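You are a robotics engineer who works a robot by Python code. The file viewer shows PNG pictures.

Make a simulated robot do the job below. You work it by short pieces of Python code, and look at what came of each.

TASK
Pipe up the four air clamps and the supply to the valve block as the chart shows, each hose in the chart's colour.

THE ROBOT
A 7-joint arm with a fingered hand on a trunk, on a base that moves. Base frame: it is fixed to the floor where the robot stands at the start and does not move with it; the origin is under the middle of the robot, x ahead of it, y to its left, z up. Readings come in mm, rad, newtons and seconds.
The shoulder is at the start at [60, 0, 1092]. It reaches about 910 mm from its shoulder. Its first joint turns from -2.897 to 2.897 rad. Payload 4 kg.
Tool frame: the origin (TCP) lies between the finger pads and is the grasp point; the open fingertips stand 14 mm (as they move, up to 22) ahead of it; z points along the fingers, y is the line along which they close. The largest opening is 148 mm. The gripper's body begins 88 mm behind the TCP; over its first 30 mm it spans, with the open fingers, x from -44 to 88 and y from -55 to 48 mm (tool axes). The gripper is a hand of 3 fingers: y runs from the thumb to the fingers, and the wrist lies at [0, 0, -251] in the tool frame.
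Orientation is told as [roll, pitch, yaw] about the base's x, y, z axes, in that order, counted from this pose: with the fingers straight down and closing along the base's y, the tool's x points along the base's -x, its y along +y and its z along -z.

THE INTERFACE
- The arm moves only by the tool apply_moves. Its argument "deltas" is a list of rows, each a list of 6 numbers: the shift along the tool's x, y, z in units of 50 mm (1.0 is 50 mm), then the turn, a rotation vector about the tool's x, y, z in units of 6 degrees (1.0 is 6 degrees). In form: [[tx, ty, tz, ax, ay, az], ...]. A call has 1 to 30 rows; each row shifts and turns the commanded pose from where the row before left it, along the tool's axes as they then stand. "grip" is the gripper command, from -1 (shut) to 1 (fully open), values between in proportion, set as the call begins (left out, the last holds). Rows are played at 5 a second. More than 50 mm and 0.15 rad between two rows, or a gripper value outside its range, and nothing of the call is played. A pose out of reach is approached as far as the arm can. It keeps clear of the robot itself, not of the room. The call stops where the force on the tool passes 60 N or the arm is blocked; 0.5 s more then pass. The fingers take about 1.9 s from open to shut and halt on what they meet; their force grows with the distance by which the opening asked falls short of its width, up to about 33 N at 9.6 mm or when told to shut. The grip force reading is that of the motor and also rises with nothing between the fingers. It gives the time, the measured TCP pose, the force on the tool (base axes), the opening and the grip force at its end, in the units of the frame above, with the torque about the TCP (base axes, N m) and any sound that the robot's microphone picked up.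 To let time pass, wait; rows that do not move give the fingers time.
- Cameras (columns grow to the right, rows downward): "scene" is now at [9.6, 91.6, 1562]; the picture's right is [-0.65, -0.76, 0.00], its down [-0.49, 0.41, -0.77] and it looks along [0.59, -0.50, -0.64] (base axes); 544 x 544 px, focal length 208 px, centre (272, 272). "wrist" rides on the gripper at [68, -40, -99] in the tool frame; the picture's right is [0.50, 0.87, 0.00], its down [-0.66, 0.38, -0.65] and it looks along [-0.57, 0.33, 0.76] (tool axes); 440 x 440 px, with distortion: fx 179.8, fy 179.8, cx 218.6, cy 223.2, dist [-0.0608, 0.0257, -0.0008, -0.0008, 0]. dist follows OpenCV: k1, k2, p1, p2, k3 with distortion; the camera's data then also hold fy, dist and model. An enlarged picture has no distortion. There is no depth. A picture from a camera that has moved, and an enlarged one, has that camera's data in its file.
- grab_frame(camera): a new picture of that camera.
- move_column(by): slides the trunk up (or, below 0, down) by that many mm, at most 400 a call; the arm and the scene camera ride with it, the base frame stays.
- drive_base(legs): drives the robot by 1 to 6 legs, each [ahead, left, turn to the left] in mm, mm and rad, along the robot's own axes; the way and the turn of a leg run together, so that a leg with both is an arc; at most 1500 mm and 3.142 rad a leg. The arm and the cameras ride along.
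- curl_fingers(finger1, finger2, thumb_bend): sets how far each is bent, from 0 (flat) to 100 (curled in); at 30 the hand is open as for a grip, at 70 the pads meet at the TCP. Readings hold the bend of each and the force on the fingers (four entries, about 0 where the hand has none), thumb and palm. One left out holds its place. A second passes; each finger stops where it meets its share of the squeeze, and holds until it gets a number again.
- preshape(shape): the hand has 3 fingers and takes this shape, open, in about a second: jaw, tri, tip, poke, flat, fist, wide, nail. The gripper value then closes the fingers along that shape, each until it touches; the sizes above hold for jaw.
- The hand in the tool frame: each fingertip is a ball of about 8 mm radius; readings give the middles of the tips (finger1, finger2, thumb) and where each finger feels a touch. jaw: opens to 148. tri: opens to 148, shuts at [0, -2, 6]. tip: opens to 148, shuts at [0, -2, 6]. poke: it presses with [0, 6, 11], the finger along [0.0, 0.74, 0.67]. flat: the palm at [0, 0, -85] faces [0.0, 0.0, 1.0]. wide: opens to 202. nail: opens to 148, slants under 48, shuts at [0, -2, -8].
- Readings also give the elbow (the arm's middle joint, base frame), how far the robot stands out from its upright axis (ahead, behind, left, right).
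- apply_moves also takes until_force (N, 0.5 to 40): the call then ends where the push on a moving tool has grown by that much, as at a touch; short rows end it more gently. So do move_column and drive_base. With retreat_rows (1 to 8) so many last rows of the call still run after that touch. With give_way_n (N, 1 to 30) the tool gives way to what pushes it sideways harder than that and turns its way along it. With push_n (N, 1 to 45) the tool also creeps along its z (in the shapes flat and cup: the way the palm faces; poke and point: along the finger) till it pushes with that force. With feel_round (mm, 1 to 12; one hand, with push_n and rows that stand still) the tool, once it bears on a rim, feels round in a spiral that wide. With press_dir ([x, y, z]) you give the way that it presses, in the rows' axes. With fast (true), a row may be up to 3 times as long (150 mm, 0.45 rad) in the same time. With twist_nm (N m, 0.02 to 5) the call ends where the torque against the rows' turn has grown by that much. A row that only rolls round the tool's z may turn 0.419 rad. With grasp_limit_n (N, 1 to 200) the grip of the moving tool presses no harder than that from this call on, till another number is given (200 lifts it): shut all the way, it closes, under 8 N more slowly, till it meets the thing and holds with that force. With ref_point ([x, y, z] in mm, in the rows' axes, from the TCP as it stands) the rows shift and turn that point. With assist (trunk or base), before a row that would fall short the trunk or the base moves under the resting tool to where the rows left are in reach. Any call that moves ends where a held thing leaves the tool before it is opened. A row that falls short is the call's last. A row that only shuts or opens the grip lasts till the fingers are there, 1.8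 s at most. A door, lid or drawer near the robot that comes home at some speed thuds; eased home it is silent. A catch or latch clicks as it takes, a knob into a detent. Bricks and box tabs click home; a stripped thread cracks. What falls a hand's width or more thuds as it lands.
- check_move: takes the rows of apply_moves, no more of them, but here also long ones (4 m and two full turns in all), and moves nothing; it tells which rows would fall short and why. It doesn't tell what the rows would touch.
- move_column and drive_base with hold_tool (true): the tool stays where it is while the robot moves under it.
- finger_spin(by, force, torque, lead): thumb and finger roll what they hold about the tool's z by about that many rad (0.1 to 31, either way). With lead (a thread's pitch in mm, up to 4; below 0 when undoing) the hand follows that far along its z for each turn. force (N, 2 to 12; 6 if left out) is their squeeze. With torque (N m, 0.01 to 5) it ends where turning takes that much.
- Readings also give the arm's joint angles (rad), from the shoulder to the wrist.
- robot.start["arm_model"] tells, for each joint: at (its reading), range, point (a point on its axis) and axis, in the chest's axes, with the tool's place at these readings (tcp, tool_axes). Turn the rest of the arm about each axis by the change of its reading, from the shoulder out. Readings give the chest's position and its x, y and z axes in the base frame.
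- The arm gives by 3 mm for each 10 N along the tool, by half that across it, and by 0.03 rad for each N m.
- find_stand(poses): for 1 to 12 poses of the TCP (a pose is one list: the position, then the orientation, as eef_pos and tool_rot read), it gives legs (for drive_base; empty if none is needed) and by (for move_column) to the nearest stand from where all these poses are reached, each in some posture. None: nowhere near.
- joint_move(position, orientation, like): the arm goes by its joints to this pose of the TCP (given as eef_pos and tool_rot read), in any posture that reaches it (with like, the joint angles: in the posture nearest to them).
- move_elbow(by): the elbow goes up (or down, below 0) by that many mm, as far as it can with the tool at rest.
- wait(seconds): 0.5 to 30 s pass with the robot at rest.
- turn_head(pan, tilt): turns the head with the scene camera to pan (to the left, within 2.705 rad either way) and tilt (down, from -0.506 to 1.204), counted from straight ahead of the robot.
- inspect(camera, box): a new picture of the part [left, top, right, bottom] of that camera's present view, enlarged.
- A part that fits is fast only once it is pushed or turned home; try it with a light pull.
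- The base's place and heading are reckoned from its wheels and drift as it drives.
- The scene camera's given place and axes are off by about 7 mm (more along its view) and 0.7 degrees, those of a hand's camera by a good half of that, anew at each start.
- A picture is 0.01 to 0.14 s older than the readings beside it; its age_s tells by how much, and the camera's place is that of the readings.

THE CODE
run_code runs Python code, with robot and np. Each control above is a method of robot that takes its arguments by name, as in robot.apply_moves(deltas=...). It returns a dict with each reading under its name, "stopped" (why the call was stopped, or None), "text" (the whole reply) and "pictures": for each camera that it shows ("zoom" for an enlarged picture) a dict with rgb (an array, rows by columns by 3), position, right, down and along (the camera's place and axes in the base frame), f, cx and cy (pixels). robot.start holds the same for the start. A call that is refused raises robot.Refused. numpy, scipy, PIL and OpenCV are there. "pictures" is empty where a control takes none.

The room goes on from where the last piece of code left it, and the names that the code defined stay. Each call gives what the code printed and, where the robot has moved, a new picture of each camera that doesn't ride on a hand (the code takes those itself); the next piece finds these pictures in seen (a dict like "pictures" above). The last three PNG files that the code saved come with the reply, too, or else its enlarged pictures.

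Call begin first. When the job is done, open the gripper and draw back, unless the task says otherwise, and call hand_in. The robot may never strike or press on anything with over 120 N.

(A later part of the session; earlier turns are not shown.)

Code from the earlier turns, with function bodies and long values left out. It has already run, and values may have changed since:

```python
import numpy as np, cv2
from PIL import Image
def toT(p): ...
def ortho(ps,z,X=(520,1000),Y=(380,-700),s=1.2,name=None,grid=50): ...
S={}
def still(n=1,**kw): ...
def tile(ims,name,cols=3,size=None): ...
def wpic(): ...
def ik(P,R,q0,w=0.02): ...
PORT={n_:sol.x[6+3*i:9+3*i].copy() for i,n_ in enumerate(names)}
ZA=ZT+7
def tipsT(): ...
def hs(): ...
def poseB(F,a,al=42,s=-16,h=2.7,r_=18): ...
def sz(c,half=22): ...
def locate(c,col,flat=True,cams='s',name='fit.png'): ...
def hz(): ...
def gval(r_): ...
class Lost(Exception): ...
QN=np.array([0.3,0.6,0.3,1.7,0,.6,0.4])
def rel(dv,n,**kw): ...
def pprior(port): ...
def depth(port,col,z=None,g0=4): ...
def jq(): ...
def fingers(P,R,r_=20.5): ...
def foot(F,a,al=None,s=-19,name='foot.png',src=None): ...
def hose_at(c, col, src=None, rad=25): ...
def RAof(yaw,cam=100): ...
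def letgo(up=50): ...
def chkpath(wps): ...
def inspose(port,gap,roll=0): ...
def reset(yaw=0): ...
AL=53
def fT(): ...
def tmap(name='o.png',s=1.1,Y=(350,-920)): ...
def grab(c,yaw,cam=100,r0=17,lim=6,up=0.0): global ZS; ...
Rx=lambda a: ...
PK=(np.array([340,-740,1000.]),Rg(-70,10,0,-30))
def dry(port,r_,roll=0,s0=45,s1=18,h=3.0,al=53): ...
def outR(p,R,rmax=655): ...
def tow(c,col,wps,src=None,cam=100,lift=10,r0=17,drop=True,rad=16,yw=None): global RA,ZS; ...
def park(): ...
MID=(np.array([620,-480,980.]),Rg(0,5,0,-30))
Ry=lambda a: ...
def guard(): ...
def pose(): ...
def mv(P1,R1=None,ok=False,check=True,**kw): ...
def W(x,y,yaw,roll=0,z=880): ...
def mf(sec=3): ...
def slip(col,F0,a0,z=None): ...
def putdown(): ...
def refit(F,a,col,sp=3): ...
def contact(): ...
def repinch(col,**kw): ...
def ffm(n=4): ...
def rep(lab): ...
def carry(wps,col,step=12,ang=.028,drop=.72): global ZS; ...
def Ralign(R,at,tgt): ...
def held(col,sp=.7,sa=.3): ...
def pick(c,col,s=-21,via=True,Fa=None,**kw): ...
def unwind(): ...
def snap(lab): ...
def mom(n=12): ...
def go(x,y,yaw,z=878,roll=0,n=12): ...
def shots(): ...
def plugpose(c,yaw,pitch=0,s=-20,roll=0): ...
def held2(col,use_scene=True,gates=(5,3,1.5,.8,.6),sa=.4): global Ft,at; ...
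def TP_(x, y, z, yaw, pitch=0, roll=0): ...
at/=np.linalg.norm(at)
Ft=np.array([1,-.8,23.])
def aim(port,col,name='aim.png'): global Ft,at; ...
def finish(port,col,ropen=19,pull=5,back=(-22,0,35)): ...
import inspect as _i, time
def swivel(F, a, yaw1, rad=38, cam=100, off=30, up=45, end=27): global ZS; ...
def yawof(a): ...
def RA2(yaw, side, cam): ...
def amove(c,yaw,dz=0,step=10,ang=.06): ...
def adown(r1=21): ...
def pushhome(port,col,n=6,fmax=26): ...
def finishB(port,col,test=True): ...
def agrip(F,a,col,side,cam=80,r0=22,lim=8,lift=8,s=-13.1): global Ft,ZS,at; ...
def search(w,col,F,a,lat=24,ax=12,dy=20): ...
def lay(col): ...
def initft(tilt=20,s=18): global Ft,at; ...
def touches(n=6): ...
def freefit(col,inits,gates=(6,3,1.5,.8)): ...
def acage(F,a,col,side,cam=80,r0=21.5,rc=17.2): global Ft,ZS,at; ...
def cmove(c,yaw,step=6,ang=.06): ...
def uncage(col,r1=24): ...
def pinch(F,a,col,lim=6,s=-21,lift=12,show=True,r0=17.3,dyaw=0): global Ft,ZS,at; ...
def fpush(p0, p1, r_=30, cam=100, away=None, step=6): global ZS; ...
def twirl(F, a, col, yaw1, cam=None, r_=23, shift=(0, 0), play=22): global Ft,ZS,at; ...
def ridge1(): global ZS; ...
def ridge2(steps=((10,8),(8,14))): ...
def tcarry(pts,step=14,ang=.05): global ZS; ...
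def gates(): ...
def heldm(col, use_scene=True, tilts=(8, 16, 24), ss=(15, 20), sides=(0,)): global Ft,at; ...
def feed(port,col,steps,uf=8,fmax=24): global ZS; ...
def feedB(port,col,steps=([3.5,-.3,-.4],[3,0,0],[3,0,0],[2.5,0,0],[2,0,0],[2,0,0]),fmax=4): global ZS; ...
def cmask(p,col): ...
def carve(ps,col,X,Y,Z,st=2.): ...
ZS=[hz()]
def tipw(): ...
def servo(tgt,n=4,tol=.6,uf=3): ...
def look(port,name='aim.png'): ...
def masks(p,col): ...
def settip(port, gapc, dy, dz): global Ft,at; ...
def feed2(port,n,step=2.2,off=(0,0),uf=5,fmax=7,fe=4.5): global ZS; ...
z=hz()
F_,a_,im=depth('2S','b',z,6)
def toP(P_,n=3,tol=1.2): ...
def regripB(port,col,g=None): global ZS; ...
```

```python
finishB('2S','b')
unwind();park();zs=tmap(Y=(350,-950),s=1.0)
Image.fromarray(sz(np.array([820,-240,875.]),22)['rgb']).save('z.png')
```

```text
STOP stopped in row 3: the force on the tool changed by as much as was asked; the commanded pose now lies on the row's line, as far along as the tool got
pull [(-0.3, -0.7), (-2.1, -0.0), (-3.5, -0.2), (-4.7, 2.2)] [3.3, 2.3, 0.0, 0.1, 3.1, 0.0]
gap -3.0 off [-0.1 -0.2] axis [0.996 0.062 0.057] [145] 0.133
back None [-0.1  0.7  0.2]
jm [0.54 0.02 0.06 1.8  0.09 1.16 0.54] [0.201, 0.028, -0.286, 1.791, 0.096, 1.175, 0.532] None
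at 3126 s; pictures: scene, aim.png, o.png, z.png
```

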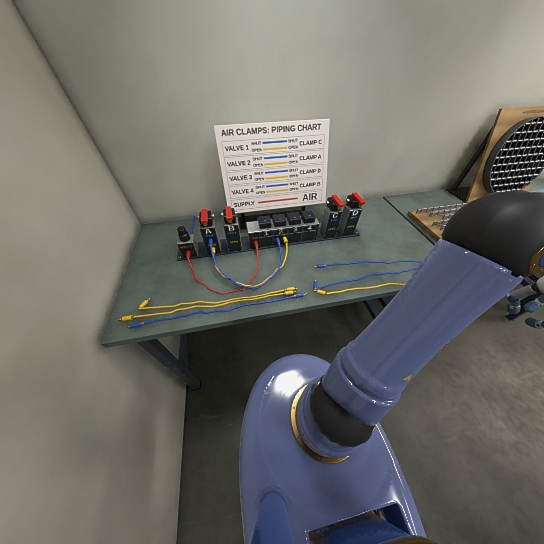

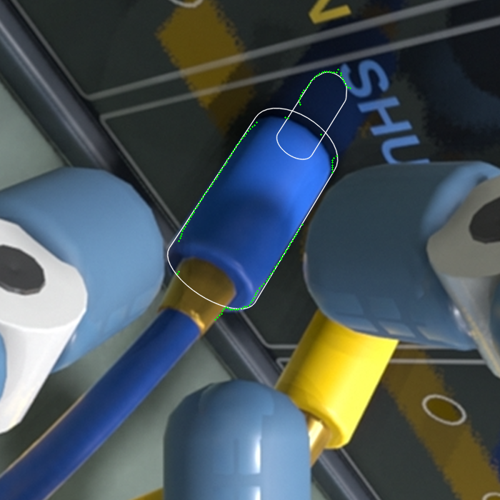

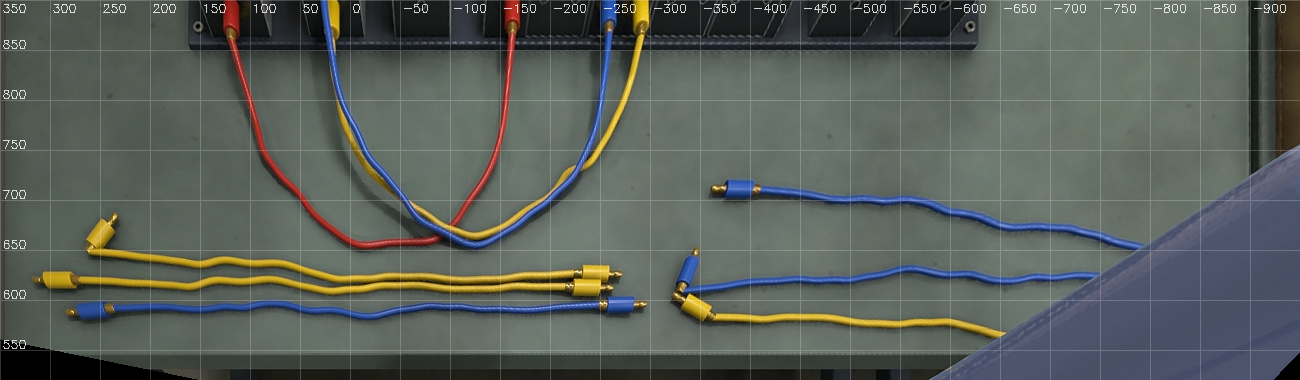

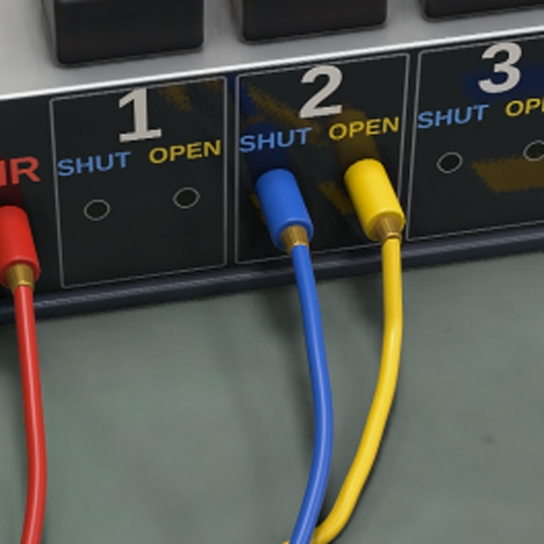

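```python
import inspect as _ii
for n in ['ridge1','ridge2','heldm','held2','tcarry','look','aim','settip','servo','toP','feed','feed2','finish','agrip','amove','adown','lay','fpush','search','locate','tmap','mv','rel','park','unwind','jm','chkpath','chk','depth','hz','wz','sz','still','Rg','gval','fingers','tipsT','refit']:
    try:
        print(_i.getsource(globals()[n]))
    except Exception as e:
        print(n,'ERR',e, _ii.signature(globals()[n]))
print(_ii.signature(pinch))
print(AL,PK,MID)
zs=tmap(Y=(350,-950),s=1.0)
```

```text
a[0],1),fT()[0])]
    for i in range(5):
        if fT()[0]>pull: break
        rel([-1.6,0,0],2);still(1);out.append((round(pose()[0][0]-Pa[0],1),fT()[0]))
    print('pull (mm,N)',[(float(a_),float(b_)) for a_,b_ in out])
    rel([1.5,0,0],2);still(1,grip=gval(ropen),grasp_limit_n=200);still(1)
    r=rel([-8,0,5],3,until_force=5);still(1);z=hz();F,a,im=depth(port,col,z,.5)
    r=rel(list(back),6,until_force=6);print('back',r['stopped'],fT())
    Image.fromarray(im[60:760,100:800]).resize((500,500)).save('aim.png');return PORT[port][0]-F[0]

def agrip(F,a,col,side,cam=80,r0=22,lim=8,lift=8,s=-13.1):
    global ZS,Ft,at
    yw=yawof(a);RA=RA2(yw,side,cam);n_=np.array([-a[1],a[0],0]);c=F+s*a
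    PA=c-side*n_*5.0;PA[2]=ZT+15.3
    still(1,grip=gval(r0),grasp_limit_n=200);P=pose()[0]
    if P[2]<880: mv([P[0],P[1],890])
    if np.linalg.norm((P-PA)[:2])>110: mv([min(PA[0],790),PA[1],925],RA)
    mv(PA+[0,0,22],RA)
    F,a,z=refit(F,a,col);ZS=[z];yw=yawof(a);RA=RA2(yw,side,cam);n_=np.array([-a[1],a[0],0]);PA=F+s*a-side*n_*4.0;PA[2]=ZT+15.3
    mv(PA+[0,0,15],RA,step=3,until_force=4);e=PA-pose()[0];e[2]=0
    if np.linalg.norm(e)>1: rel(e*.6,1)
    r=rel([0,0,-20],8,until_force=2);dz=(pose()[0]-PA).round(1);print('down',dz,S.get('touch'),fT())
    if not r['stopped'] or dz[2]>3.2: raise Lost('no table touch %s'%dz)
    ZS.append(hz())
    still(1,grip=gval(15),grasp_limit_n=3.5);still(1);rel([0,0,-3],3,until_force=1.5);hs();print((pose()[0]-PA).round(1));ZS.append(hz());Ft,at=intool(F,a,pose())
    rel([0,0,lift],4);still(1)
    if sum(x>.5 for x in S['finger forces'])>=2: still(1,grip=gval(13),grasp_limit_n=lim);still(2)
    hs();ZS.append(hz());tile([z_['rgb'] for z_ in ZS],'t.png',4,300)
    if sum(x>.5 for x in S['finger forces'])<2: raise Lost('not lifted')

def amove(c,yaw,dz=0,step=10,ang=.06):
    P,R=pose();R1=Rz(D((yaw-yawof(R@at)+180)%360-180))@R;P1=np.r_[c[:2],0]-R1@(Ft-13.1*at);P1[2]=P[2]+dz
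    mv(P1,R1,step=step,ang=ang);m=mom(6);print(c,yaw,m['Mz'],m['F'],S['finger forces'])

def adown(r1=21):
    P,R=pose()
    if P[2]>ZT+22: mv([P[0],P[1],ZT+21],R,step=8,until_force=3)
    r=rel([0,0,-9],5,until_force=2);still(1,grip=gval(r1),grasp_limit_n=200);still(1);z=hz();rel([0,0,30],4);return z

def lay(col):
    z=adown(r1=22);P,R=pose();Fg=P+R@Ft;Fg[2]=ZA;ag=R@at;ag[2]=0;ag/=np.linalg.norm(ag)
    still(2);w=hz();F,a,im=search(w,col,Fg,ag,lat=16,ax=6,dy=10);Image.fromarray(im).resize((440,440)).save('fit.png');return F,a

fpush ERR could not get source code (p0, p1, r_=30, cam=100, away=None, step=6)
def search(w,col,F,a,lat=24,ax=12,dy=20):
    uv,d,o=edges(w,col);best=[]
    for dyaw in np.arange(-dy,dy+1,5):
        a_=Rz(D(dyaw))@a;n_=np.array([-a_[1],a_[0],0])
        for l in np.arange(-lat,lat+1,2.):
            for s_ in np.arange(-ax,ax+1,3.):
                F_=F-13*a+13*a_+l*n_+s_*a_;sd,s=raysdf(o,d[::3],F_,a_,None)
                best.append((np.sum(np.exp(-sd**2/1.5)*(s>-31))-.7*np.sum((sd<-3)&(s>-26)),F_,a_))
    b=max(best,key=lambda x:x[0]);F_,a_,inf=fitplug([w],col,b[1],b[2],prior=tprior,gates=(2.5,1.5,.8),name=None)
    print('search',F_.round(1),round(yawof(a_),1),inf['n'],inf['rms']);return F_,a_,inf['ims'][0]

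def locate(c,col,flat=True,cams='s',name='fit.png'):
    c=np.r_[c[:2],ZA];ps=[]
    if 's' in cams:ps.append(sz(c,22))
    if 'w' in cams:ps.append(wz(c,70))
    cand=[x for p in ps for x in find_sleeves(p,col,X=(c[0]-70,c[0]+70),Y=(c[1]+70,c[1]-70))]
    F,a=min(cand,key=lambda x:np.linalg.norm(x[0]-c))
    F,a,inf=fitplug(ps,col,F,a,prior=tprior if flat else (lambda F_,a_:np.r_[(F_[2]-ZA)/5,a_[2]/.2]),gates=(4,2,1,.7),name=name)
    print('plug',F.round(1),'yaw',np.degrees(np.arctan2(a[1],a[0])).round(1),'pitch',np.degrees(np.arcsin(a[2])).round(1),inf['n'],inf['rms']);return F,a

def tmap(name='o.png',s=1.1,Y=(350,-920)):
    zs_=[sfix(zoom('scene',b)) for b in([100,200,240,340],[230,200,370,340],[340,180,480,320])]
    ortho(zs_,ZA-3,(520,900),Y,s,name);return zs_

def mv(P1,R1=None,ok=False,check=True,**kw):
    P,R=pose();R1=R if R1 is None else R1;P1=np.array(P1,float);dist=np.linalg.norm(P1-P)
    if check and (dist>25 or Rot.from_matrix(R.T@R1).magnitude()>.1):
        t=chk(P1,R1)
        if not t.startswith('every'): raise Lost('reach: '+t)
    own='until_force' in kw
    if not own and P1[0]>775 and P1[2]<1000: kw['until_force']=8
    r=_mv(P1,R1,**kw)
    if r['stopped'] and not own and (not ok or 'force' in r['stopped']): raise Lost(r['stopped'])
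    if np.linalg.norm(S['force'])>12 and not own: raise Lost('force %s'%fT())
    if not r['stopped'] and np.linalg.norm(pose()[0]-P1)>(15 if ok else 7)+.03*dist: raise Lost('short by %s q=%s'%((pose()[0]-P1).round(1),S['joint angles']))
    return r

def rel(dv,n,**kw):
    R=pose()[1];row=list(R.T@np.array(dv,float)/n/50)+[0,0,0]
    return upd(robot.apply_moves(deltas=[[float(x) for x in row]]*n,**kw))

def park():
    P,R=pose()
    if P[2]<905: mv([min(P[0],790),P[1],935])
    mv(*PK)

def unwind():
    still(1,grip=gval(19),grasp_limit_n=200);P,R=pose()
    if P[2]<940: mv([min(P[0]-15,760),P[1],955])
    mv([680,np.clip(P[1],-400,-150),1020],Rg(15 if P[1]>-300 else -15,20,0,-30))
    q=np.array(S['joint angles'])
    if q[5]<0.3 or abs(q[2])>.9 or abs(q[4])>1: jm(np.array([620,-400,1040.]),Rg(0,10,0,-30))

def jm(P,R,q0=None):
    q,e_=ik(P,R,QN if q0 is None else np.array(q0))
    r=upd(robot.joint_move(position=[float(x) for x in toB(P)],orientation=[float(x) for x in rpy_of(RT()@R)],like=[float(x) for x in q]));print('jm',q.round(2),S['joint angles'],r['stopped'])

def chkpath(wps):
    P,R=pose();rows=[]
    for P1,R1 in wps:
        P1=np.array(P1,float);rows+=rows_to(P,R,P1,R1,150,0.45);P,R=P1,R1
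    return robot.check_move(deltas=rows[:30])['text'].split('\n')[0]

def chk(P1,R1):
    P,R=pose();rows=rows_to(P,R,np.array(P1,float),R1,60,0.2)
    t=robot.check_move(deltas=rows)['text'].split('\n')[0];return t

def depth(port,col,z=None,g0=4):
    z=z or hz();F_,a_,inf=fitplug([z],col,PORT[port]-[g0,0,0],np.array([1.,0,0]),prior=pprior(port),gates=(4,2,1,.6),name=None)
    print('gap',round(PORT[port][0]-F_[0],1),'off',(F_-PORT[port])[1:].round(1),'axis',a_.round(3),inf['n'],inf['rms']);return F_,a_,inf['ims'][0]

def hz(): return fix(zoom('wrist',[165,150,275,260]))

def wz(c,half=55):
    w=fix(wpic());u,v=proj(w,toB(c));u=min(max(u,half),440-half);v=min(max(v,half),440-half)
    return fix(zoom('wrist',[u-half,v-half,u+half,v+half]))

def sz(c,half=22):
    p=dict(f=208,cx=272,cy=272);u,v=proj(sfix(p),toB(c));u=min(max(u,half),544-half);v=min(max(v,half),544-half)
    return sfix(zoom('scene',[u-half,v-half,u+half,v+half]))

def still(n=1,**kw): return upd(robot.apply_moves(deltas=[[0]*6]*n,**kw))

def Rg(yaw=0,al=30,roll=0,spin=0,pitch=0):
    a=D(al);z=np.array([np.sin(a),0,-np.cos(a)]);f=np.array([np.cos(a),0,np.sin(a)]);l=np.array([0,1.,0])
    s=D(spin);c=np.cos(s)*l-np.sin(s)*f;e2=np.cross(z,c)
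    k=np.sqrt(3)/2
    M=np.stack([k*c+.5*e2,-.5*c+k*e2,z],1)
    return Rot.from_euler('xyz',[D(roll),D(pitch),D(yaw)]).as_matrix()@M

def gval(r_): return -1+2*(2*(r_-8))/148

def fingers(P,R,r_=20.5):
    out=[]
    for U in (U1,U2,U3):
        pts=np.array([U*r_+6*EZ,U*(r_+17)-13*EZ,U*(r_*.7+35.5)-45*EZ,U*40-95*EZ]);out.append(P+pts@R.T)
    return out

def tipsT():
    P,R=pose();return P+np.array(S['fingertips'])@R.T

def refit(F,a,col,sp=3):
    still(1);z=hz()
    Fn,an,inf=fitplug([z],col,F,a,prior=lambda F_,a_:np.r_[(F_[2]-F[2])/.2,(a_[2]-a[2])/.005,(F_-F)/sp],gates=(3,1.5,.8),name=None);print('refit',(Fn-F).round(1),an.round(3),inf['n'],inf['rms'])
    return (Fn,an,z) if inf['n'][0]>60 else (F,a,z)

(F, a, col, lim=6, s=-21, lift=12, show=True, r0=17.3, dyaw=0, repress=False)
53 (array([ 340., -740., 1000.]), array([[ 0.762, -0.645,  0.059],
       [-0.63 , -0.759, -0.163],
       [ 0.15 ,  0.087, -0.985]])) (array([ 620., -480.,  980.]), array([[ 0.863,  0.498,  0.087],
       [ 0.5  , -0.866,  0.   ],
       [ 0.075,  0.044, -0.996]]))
at 3126 s; pictures: o.png
```

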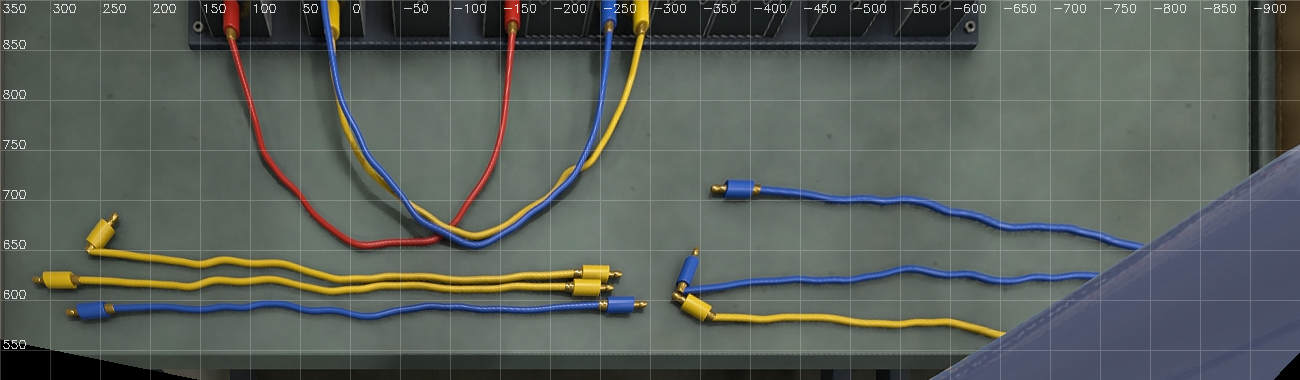

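```python
z1=sz(np.array([620,-345,ZA]),22)
o=ortho([z1],ZA,(550,740),(-260,-450),4,'o.png')
Image.fromarray(seen['scene']['rgb']).save('ov.png') if 'scene' in seen else None
```

```text
at 3126 s; pictures: o.png, ov.png
```

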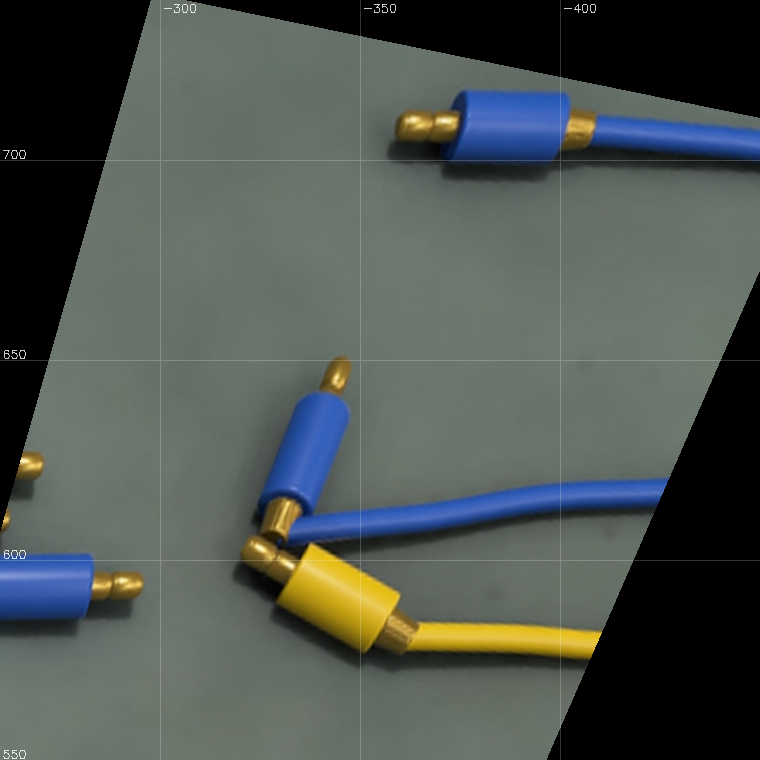

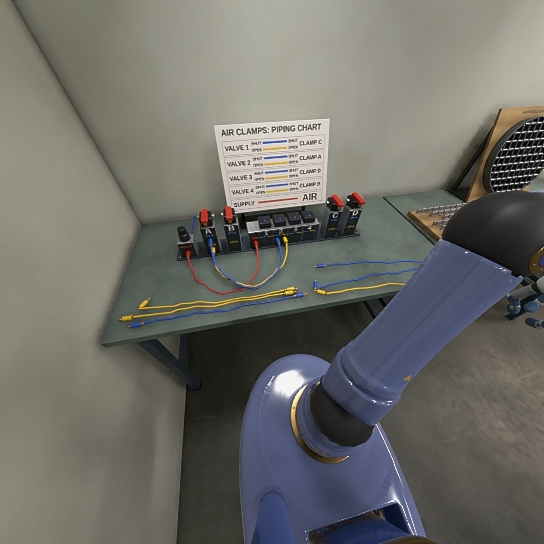

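```python
F6,a6=locate(np.array([598,-335,ZA]),'y');F6=F6+[1.2,0,0]
o=foot(F6,a6,s=-21)
print(S['joint angles'])
print(chkpath([MID,(poseB(F6,a6,AL,s=-21,h=2,r_=17.3)[0]+[0,0,75],poseB(F6,a6,AL,s=-21,h=2,r_=17.3)[1]),poseB(F6,a6,AL,s=-21,h=2,r_=17.3)]))
```

```text
plug [ 597.1 -333.1  846.7] yaw 60.1 pitch 0.0 [211] 0.106
[0.883, 0.447, -0.745, 1.477, 0.384, 1.183, 0.597]
every row is in reach
at 3126 s; pictures: scene, fit.png, foot.png
```

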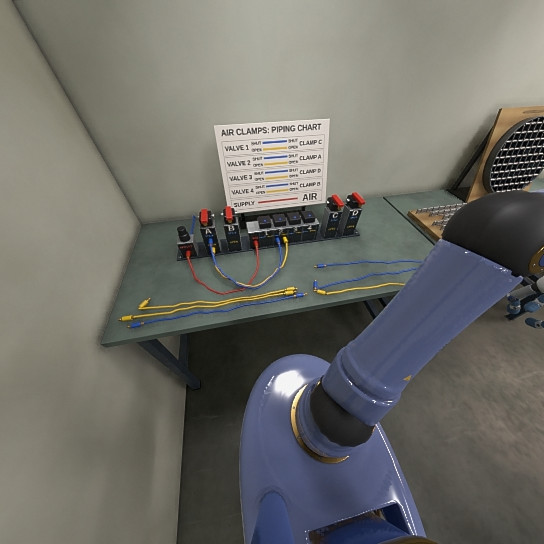

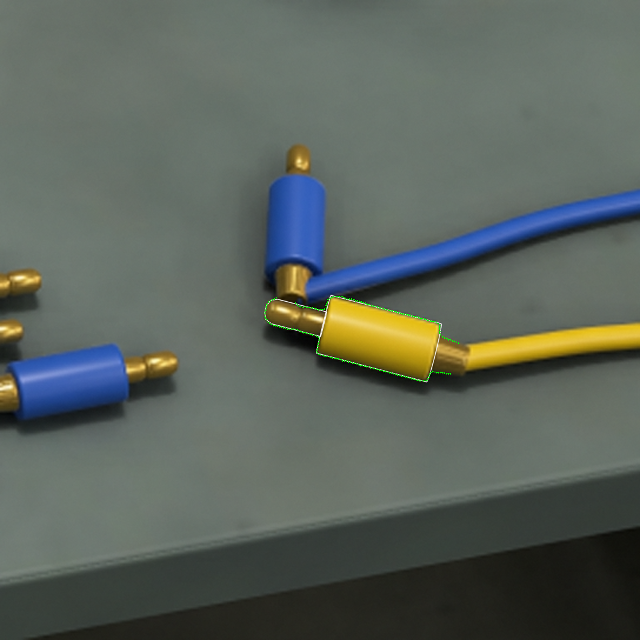

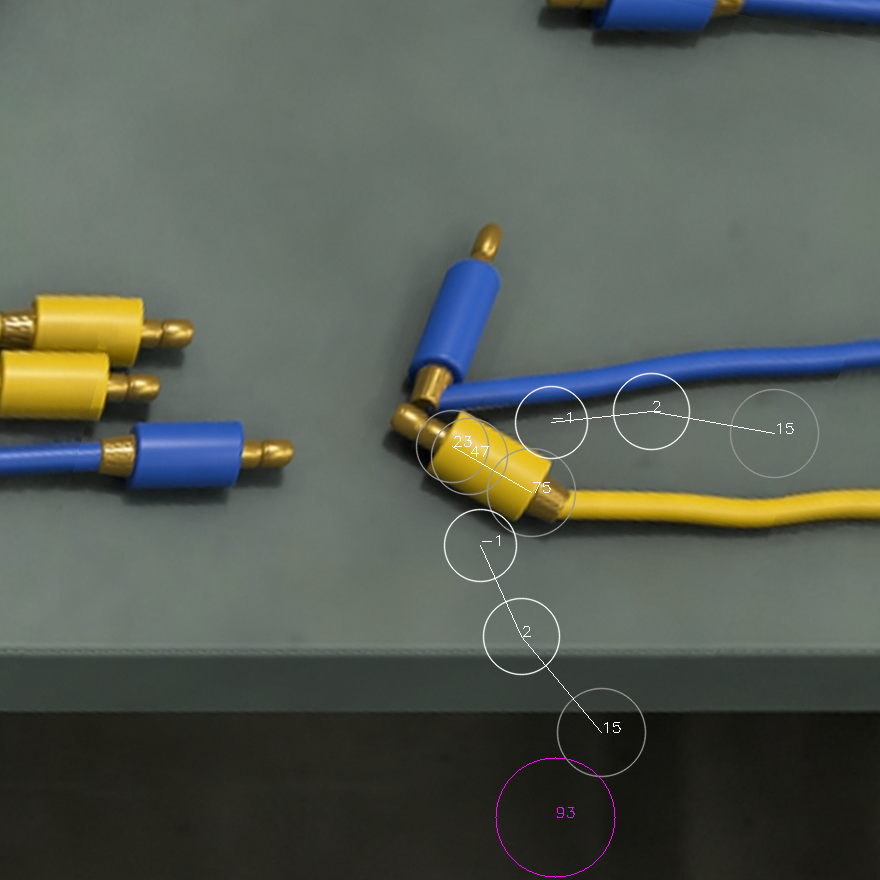

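```python
import dis,io
b=io.StringIO();dis.dis(pinch,file=b);t=b.getvalue()
# compact listing
out=[];cur=''
for ln in t.splitlines():
    m=ln.split()
    if not m: continue
    if '(' in ln: cur+=ln[ln.index('(')+1:ln.rindex(')')]+' '
    elif 'CALL' in ln: cur+='<call> '
    if 'STORE' in ln or 'POP_TOP' in ln: out.append(cur);cur=''
print('\n'.join(out))
```

```text
s Q still + NULL 1 gval + NULL 20.5 <call> 200 ('grip', 'grasp_limit_n') <call> 
Rz + NULL D + NULL dyaw <call> <call> Q 
Q s <code object PB at 0x7f9564946e50, file "<string>", line 4> closure PB 
PB F, a <call> P_, R_ 
np linalg norm + NULL|self pose + NULL <call> 0 P_ - (0, 0, 14) - <call> 14 bool(>) to L1 mv + NULL P_ (0, 0, 22) + R_ <call> 
mv + NULL P_ (0, 0, 13) + R_ <call> 
refit + NULL F, a col <call> F, a 
z, z 
ZS 
PB F, a <call> P_, R_ 
Rot from_rotvec + NULL|self a D + NULL 1.5 <call> * <call> as_matrix + NULL|self <call> R_ @ R_ 
still + NULL 1 gval + NULL r0 <call> ('grip',) <call> 
mv + NULL P_ (0, 0, 9) + R_ 3 4 ('step', 'until_force') <call> 
P_ pose + NULL <call> 0 - e 
0 e 2 
np linalg norm + NULL|self e <call> 1.0 bool(>) to L2 rel + NULL e 0.6 * 1 <call> 
rel + NULL (0, 0, -14) 7 2.0 ('until_force',) <call> r 
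pose + NULL <call> 0 P_ - round + NULL|self 1 <call> dz 
S get + NULL|self 'touch' <call> t 
r 'stopped' to L3 dz 2 3.2 bool(>) to L8 ZS append + NULL|self hz + NULL <call> <call> 
tile + NULL ZS z_ to L6 z_ 
z_ 'rgb' to L5 
z_ 
't.png' 2 440 <call> 
Lost + NULL 'no table touch where expected ' dz str ' ' t str <call> range + NULL 8 <call> to L15 i 
max + NULL S 'finger forces' 1 S 'finger forces' 4 <call> m_ 
0.35 m_ bool(<) to L10 1.6 bool(<) to L12 to L11 
to L12 
to L16 rel + NULL 0 0 m_ 1 bool(>) to L13 0.2 to L14 -0.25 1 <call> 
still + NULL 1 <call> 
to L9 
print + NULL 'down' dz 'eased' i pose + NULL <call> 0 P_ - round + NULL|self 1 <call> S 'finger forces' <call> 
ZS append + NULL|self hz + NULL <call> <call> 
still + NULL 1 gval + NULL 14 <call> 3 ('grip', 'grasp_limit_n') <call> 
still + NULL 1 <call> 
print + NULL 'closed' S 'finger forces' tipsT + NULL <call> F - Mof + NULL a <call> @ round + NULL|self 1 <call> tolist + NULL|self <call> fT + NULL <call> <call> 
repress to L17 rel + NULL (0, 0, -3.5) 4 2.5 ('until_force',) <call> r 
still + NULL 1 <call> 
ZS append + NULL|self hz + NULL <call> <call> 
ZS -1 'tp' Pg 
Rgr 
intool + NULL F s a * + s Q a @ * - Q a @ Pg Rgr <call> Ft 
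at 
rel + NULL 0 0 lift 1 + 4 <call> 
still + NULL 1 <call> 
ZS append + NULL|self hz + NULL <call> <call> 
S 'finger forces' 1 0.5 bool(>) to L18 still + NULL 1 gval + NULL 12 <call> lim ('grip', 'grasp_limit_n') <call> 
still + NULL 2 <call> 
print + NULL 'held' S 'finger forces' S 'bend' S get + NULL|self 'touch' <call> <call> 
ZS append + NULL|self hz + NULL <call> <call> 
show to L23 tile + NULL ZS z_ to L21 z_ 
z_ 'rgb' 120 400 60 340 to L20 
z_ 
't.png' 5 270 <call> 
S 'finger forces' 1 0.5 bool(<) to L24 Lost + NULL 'not lifted' <call> None 
z_ 

z_
at 3126 s; pictures: none, as the robot has not moved
```

```python
pick(None,'y',via=True,Fa=(F6,a6),lift=12,lim=6,dyaw=-17)
```

```text
refit [-1.2  1.3 -0.1] [ 0.5    0.866 -0.   ] [190] 0.129
down [ 1.6 -1.4  0.8] eased 0 [ 1.6 -1.4  0.8] [0.1, 0.5, 0.1, 0.0, 0.6, 0.1]
closed [0.0, 1.4, 0.1, 0.0, 1.5, 0.0] [[-10.5, -6.4, 20.7], [-25.2, -14.6, 4.0], [-18.6, 11.5, 4.7]] [-0.8  0.2  1.3]
held [0.1, 4.7, 0.1, 0.0, 4.7, 0.1] [72.0, 67.0, 66.0] [None, [-9.9, 2.5, 4.2], [-2.5, -10.7, 6.8]]
[ 2.7 -0.2 24.4] [0.525 0.304 0.795] [0.723, 0.361, -0.227, 2.335, 1.19, 1.115, -1.569]
at 3142 s; pictures: scene, t.png
```

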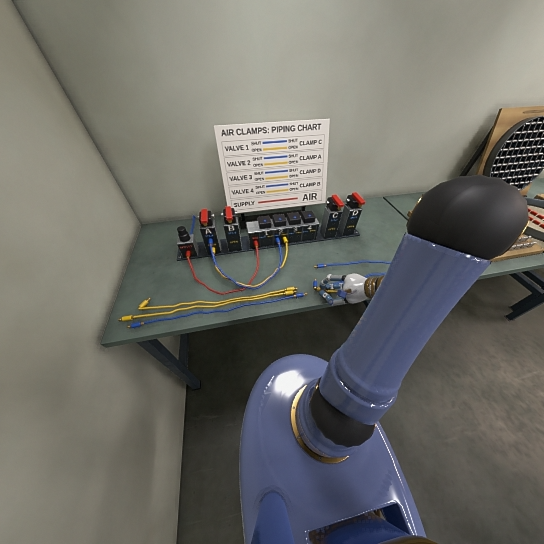

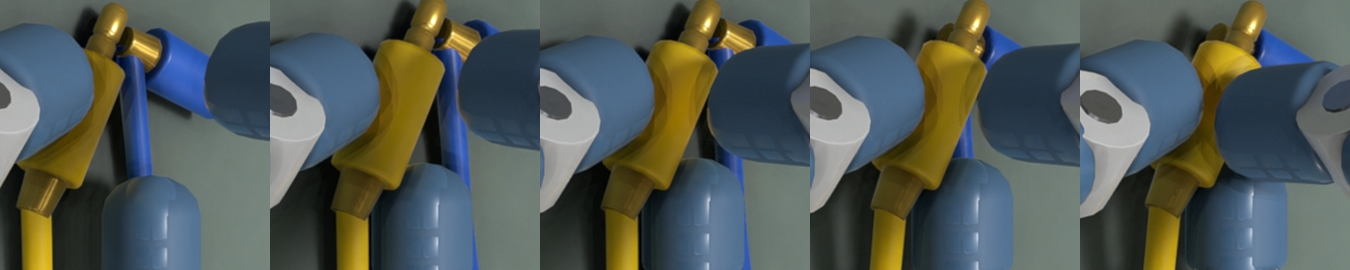

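```python
rel([0,0,12],4);still(1)
ims=held2('y');tile(ims,'t.png',2,500);P,R=pose();print((P+R@Ft).round(1),round(yawof(R@at),1),(R@at).round(3),S['finger forces'])
```

```text
contacts s [-22.8 -16.6] Ft [ 5.3 -4.  22.6] axis [ 0.954  0.301 -0.011] tilt to z 39.8 [64, 126] 0.171
[ 598.4 -332.8  872.7] 60.5 [ 0.492  0.871 -0.009] [0.0, 4.9, 0.0, 0.0, 4.8, 0.0]
at 3144 s; pictures: scene, t.png
```

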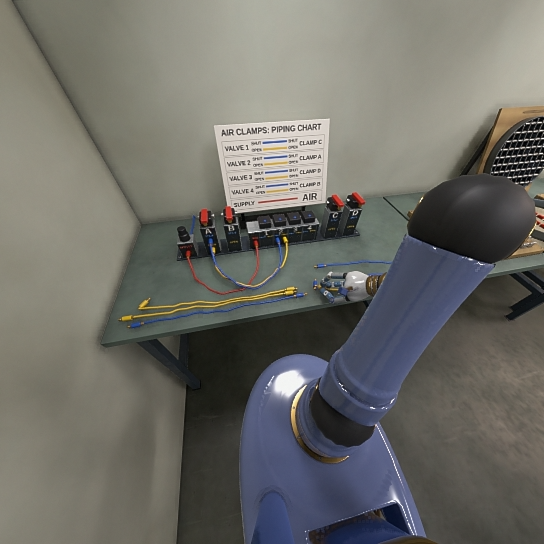

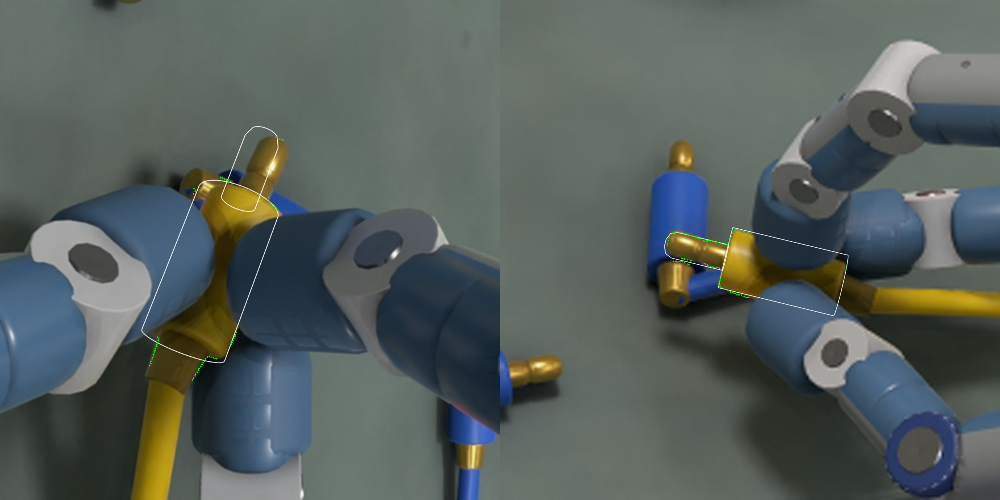

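```python
wps=[plugpose((590,-338,888),50),plugpose((606,-292,900),42),plugpose((632,-240,908),35),plugpose((665,-185,912),28)]
print(chkpath(wps))
carry(wps,'y',step=8,drop=.55)
Image.fromarray(sz(np.array([640,-280,860.]),60)['rgb']).save('o.png')
```

```text
would fall short: row 2, 3, 4 (row 2: joint 4 at its end (1 is at the shoulder); short by 27.0 mm and 0.07 rad; the last pose is in reach with the trunk moved by -100.0 mm; with assist the robot looks for a place from which the rows are in reach)
[ 589. -340.  899.] 5.45 0.0 [72.0, 67.0, 66.0] [0.7, 0.185, -0.227, 2.491, 1.339, 1.012, -1.527]
Traceback (most recent call last):
  File "code305", line 3, in <module>
    carry(wps,'y',step=8,drop=.55)
    ~~~~~^^^^^^^^^^^^^^^^^^^^^^^^^
  File "code138", line 29, in carry
    mv(P1,R1,step=step,ang=ang);f1=ffm(1);print(pose()[0].round(0),f1,S['finger forces'][0],S['bend'],S['joint angles']);ZS.append(hz())
    ~~^^^^^^^^^^^^^^^^^^^^^^^^^
  File "code121", line 5, in mv
    if not t.startswith('every'): raise Lost('reach: '+t)
                                  ^^^^^^^^^^^^^^^^^^^^^^^
Lost: reach: would fall short: row 1 (row 1: joint 4 at its end (1 is at the shoulder); short by 27.0 mm and 0.07 rad; the last pose is in reach with the trunk moved by -100.0 mm; with assist the robot looks for a place from which the rows are in reach)
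at 3146 s; pictures: scene, t.png
```

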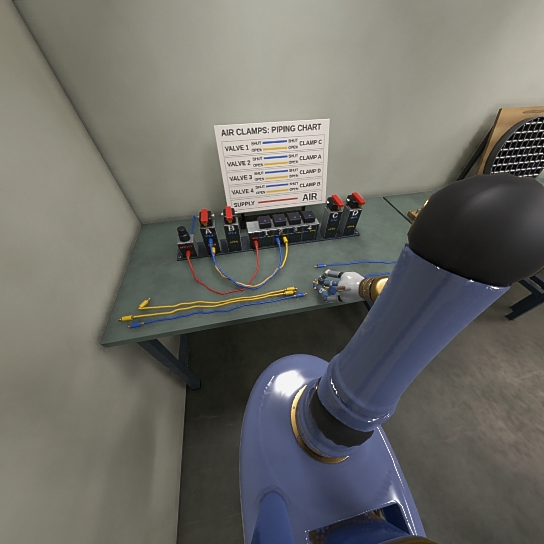

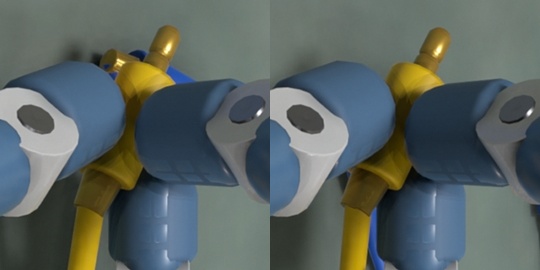

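```python
wps=[plugpose((622,-320,900),44),plugpose((660,-292,908),37),plugpose((708,-238,912),28),plugpose((740,-175,912),20)]
t=chkpath(wps);print(t)
if t.startswith('every'):
    carry(wps,'y',step=8,drop=.55)
    Image.fromarray(sz(np.array([690,-260,860.]),60)['rgb']).resize((800,800)).save('o.png')
```

```text
every row is in reach
[ 619. -321.  911.] 5.3 0.0 [72.0, 67.0, 66.0] [0.609, 0.11, -0.157, 2.529, 1.515, 0.876, -1.45]
[ 662. -291.  920.] 5.0 0.0 [72.0, 67.0, 66.0] [0.48, 0.07, -0.051, 2.538, 1.799, 0.689, -1.429]
[ 707. -238.  923.] 4.9 0.0 [72.0, 67.0, 66.0] [0.265, 0.075, 0.093, 2.517, 2.447, 0.45, -1.674]
[ 740. -176.  922.] 4.45 0.1 [72.0, 67.0, 66.0] [-1.119, 0.264, -1.038, 2.423, 2.878, 0.367, -1.632]
at 3156 s; pictures: scene, t.png, o.png
```

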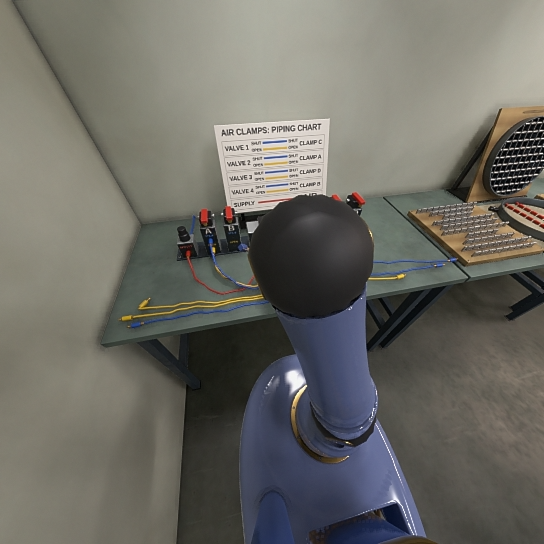

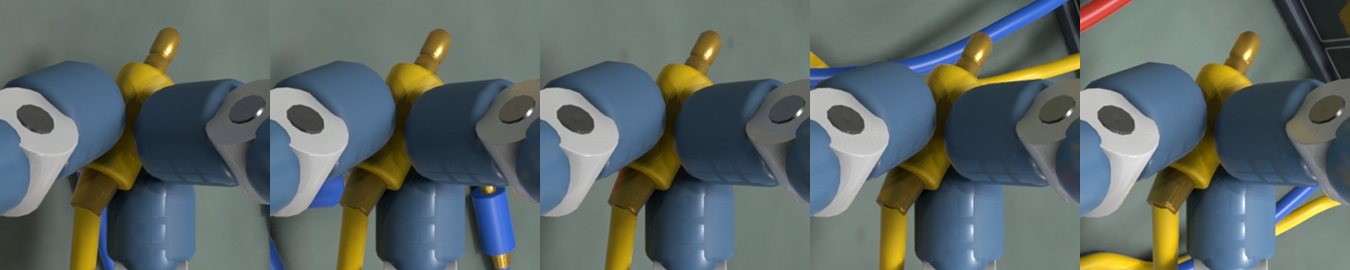

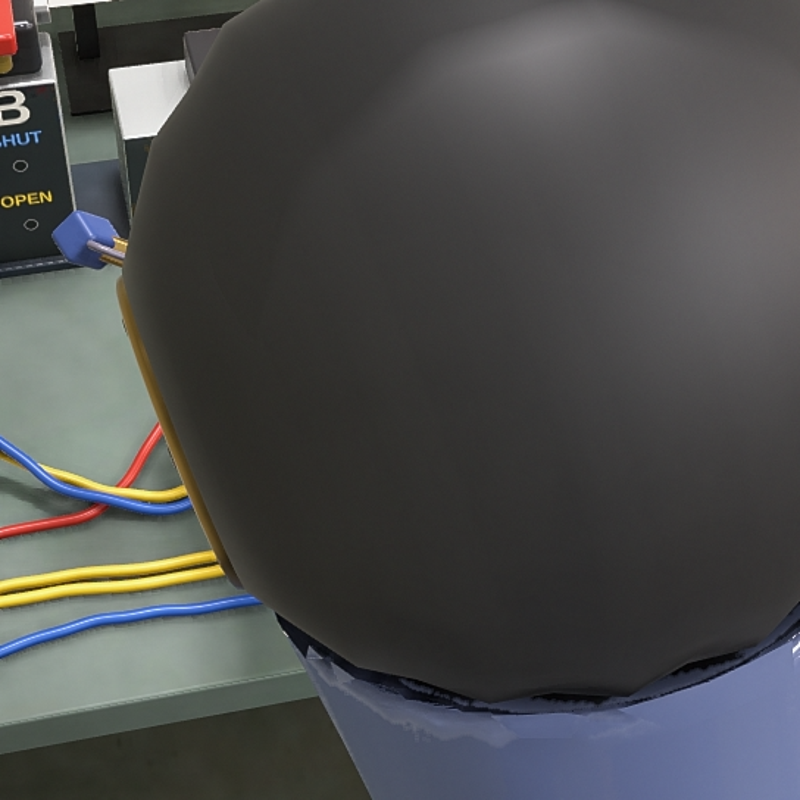

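```python
print(toT(S['elbow']).round(0))
print(chkpath([plugpose((770,-110,905),8),plugpose((790,-74,895),0),plugpose((835,-73,878),0)]))
for q0 in (QN,S['joint angles']):
    print(ik(*plugpose((825,-73,878),0),np.array(q0)))
print([ (j['range']) for j in robot.start['arm_model']['joints']] if 'joints' in robot.start['arm_model'] else robot.start['arm_model'].keys())
```

```text
[ 326. -151. 1314.]
every row is in reach
(array([-1.341,  0.921, -1.141,  1.911,  0.667,  0.1  ,  1.411]), np.float64(0.0008115770799636695))
(array([-1.295,  0.852, -1.054,  1.911,  2.862, -0.084, -0.835]), np.float64(0.00034478923996465987))
dict_keys(['at', 'range', 'point', 'axis', 'slides', 'tcp', 'tool_axes'])
at 3156 s; pictures: scene
```

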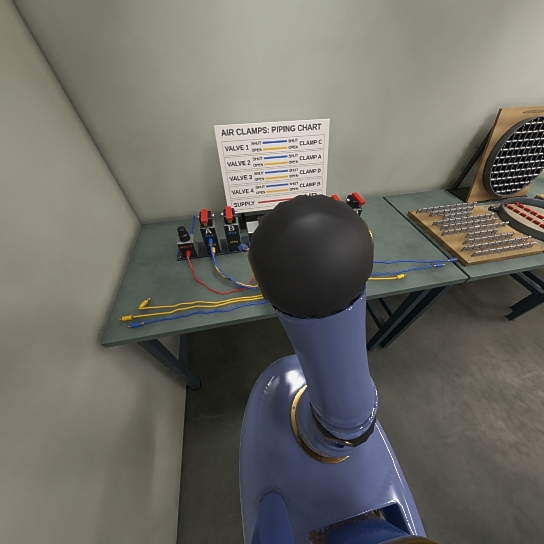

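```python
carry([plugpose((755,-125,910),12),plugpose((768,-85,902),4),plugpose((785,-72,890),0)],'y',step=7,drop=.6)
print(toT(S['elbow']).round(0))
ims=held2('y');tile(ims+[wpic()['rgb']],'o.png',3,440);P,R=pose();print((P+R@Ft).round(1),round(yawof(R@at),1),(R@at).round(3),S['finger forces'])
```

```text
[ 755. -126.  922.] 2.45 0.0 [70.0, 67.0, 65.0] [-1.449, 0.548, -1.246, 2.3, 2.88, 0.218, -1.22]
Traceback (most recent call last):
  File "code308", line 1, in <module>
    carry([plugpose((755,-125,910),12),plugpose((768,-85,902),4),plugpose((785,-72,890),0)],'y',step=7,drop=.6)
    ~~~~~^^^^^^^^^^^^^^^^^^^^^^^^^^^^^^^^^^^^^^^^^^^^^^^^^^^^^^^^^^^^^^^^^^^^^^^^^^^^^^^^^^^^^^^^^^^^^^^^^^^^^^
  File "code138", line 30, in carry
    if f1<drop*f0: raise Lost('squeeze falling')
                   ^^^^^^^^^^^^^^^^^^^^^^^^^^^^^
Lost: squeeze falling
at 3159 s; pictures: scene, t.png
```

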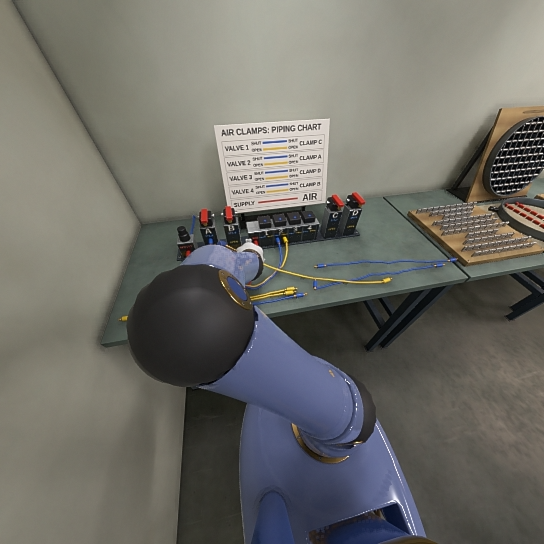

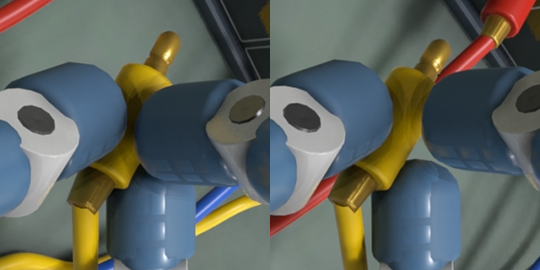

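```python
still(1);print(S['finger forces'],S['bend'],S['touch'],S['fingertips'])
ims=held2('y',use_scene=False);tile(ims+[wpic()['rgb']],'o.png',2,500);P,R=pose();print((P+R@Ft).round(1),round(yawof(R@at),1),(R@at).round(3),S['finger forces'])
```

```text
[0.0, 2.5, 0.0, 0.1, 2.4, 0.1] [70.0, 67.0, 65.0] [None, [-11.8, 0.4, 5.9], [-4.1, -10.2, 6.0]] [[9.4, 4.6, 3.7], [-11.6, 6.5, 5.0], [-0.6, -15.4, 5.6]]
contacts s [-22.6 -21.2] Ft [ 1.1 -0.7 25.7] axis [ 0.998  0.04  -0.047] tilt to z 34.4 [126] 0.126
[ 776.1 -126.4  906.8] -3.2 [ 0.998 -0.056 -0.037] [0.0, 2.5, 0.0, 0.1, 2.4, 0.1]
at 3159 s; pictures: scene, o.png
```

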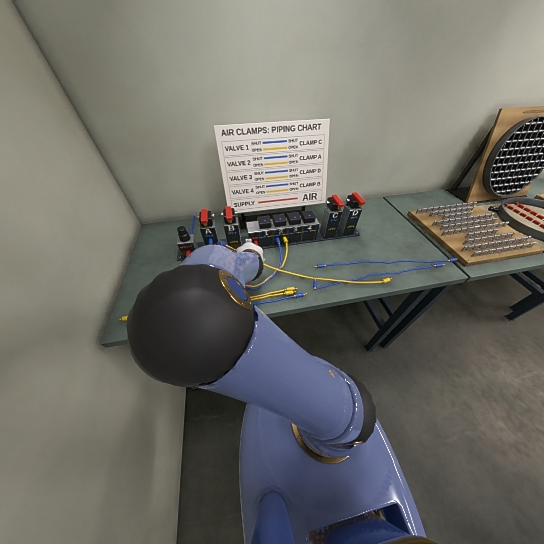

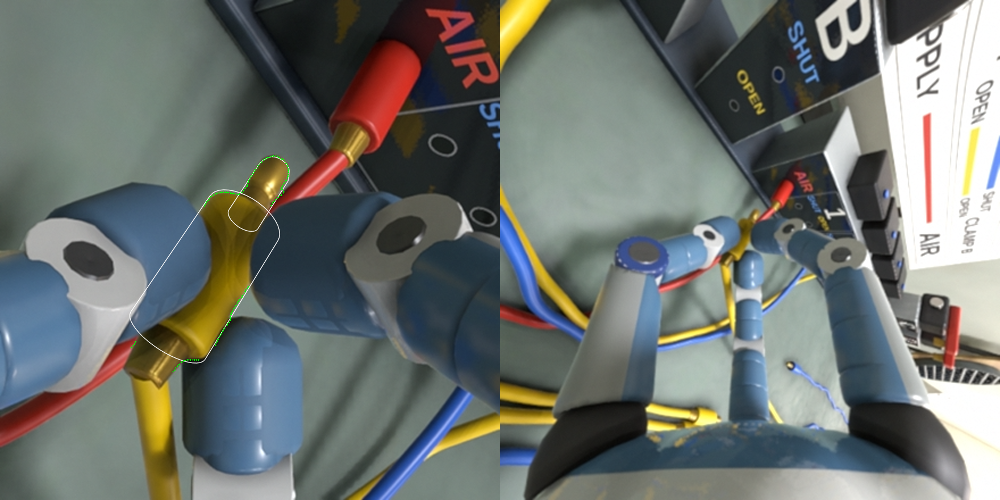

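```python
carry([plugpose((770,-95,900),0,-2),plugpose((785,-73,886),0,-2)],'y',step=6,ang=.025,drop=.6)
print(toT(S['elbow']).round(0),S['touch'])
ims=held2('y',use_scene=False);tile(ims+[wpic()['rgb']],'o.png',2,500);P,R=pose();print((P+R@Ft).round(1),round(yawof(R@at),1),(R@at).round(3),S['finger forces'])
```

```text
[767. -96. 914.] 0.0 0.0 [70.0, 68.0, 66.0] [-1.429, 0.628, -1.211, 2.241, 2.681, 0.241, -0.988]
Traceback (most recent call last):
  File "code310", line 1, in <module>
    carry([plugpose((770,-95,900),0,-2),plugpose((785,-73,886),0,-2)],'y',step=6,ang=.025,drop=.6)
    ~~~~~^^^^^^^^^^^^^^^^^^^^^^^^^^^^^^^^^^^^^^^^^^^^^^^^^^^^^^^^^^^^^^^^^^^^^^^^^^^^^^^^^^^^^^^^^
  File "code138", line 30, in carry
    if f1<drop*f0: raise Lost('squeeze falling')
                   ^^^^^^^^^^^^^^^^^^^^^^^^^^^^^
Lost: squeeze falling
at 3162 s; pictures: scene, t.png
```

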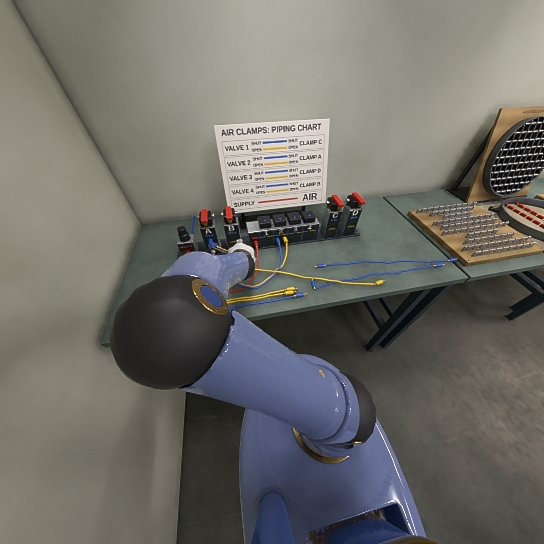

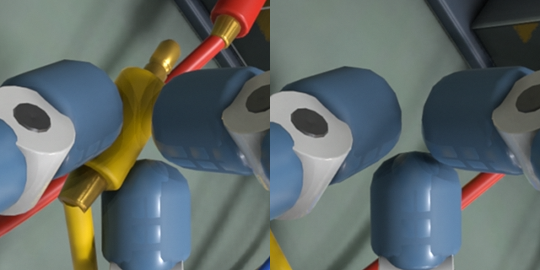

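```python
still(1,grip=gval(20.5),grasp_limit_n=200)
rel([-15,0,35],5);still(1)
w=wpic();Image.fromarray(w['rgb']).resize((880,880)).save('o.png');print(S['joint angles'])
```

```text
[-1.588, 0.546, -1.36, 2.257, 2.471, 0.154, -0.829]
at 3165 s; pictures: scene, o.png
```

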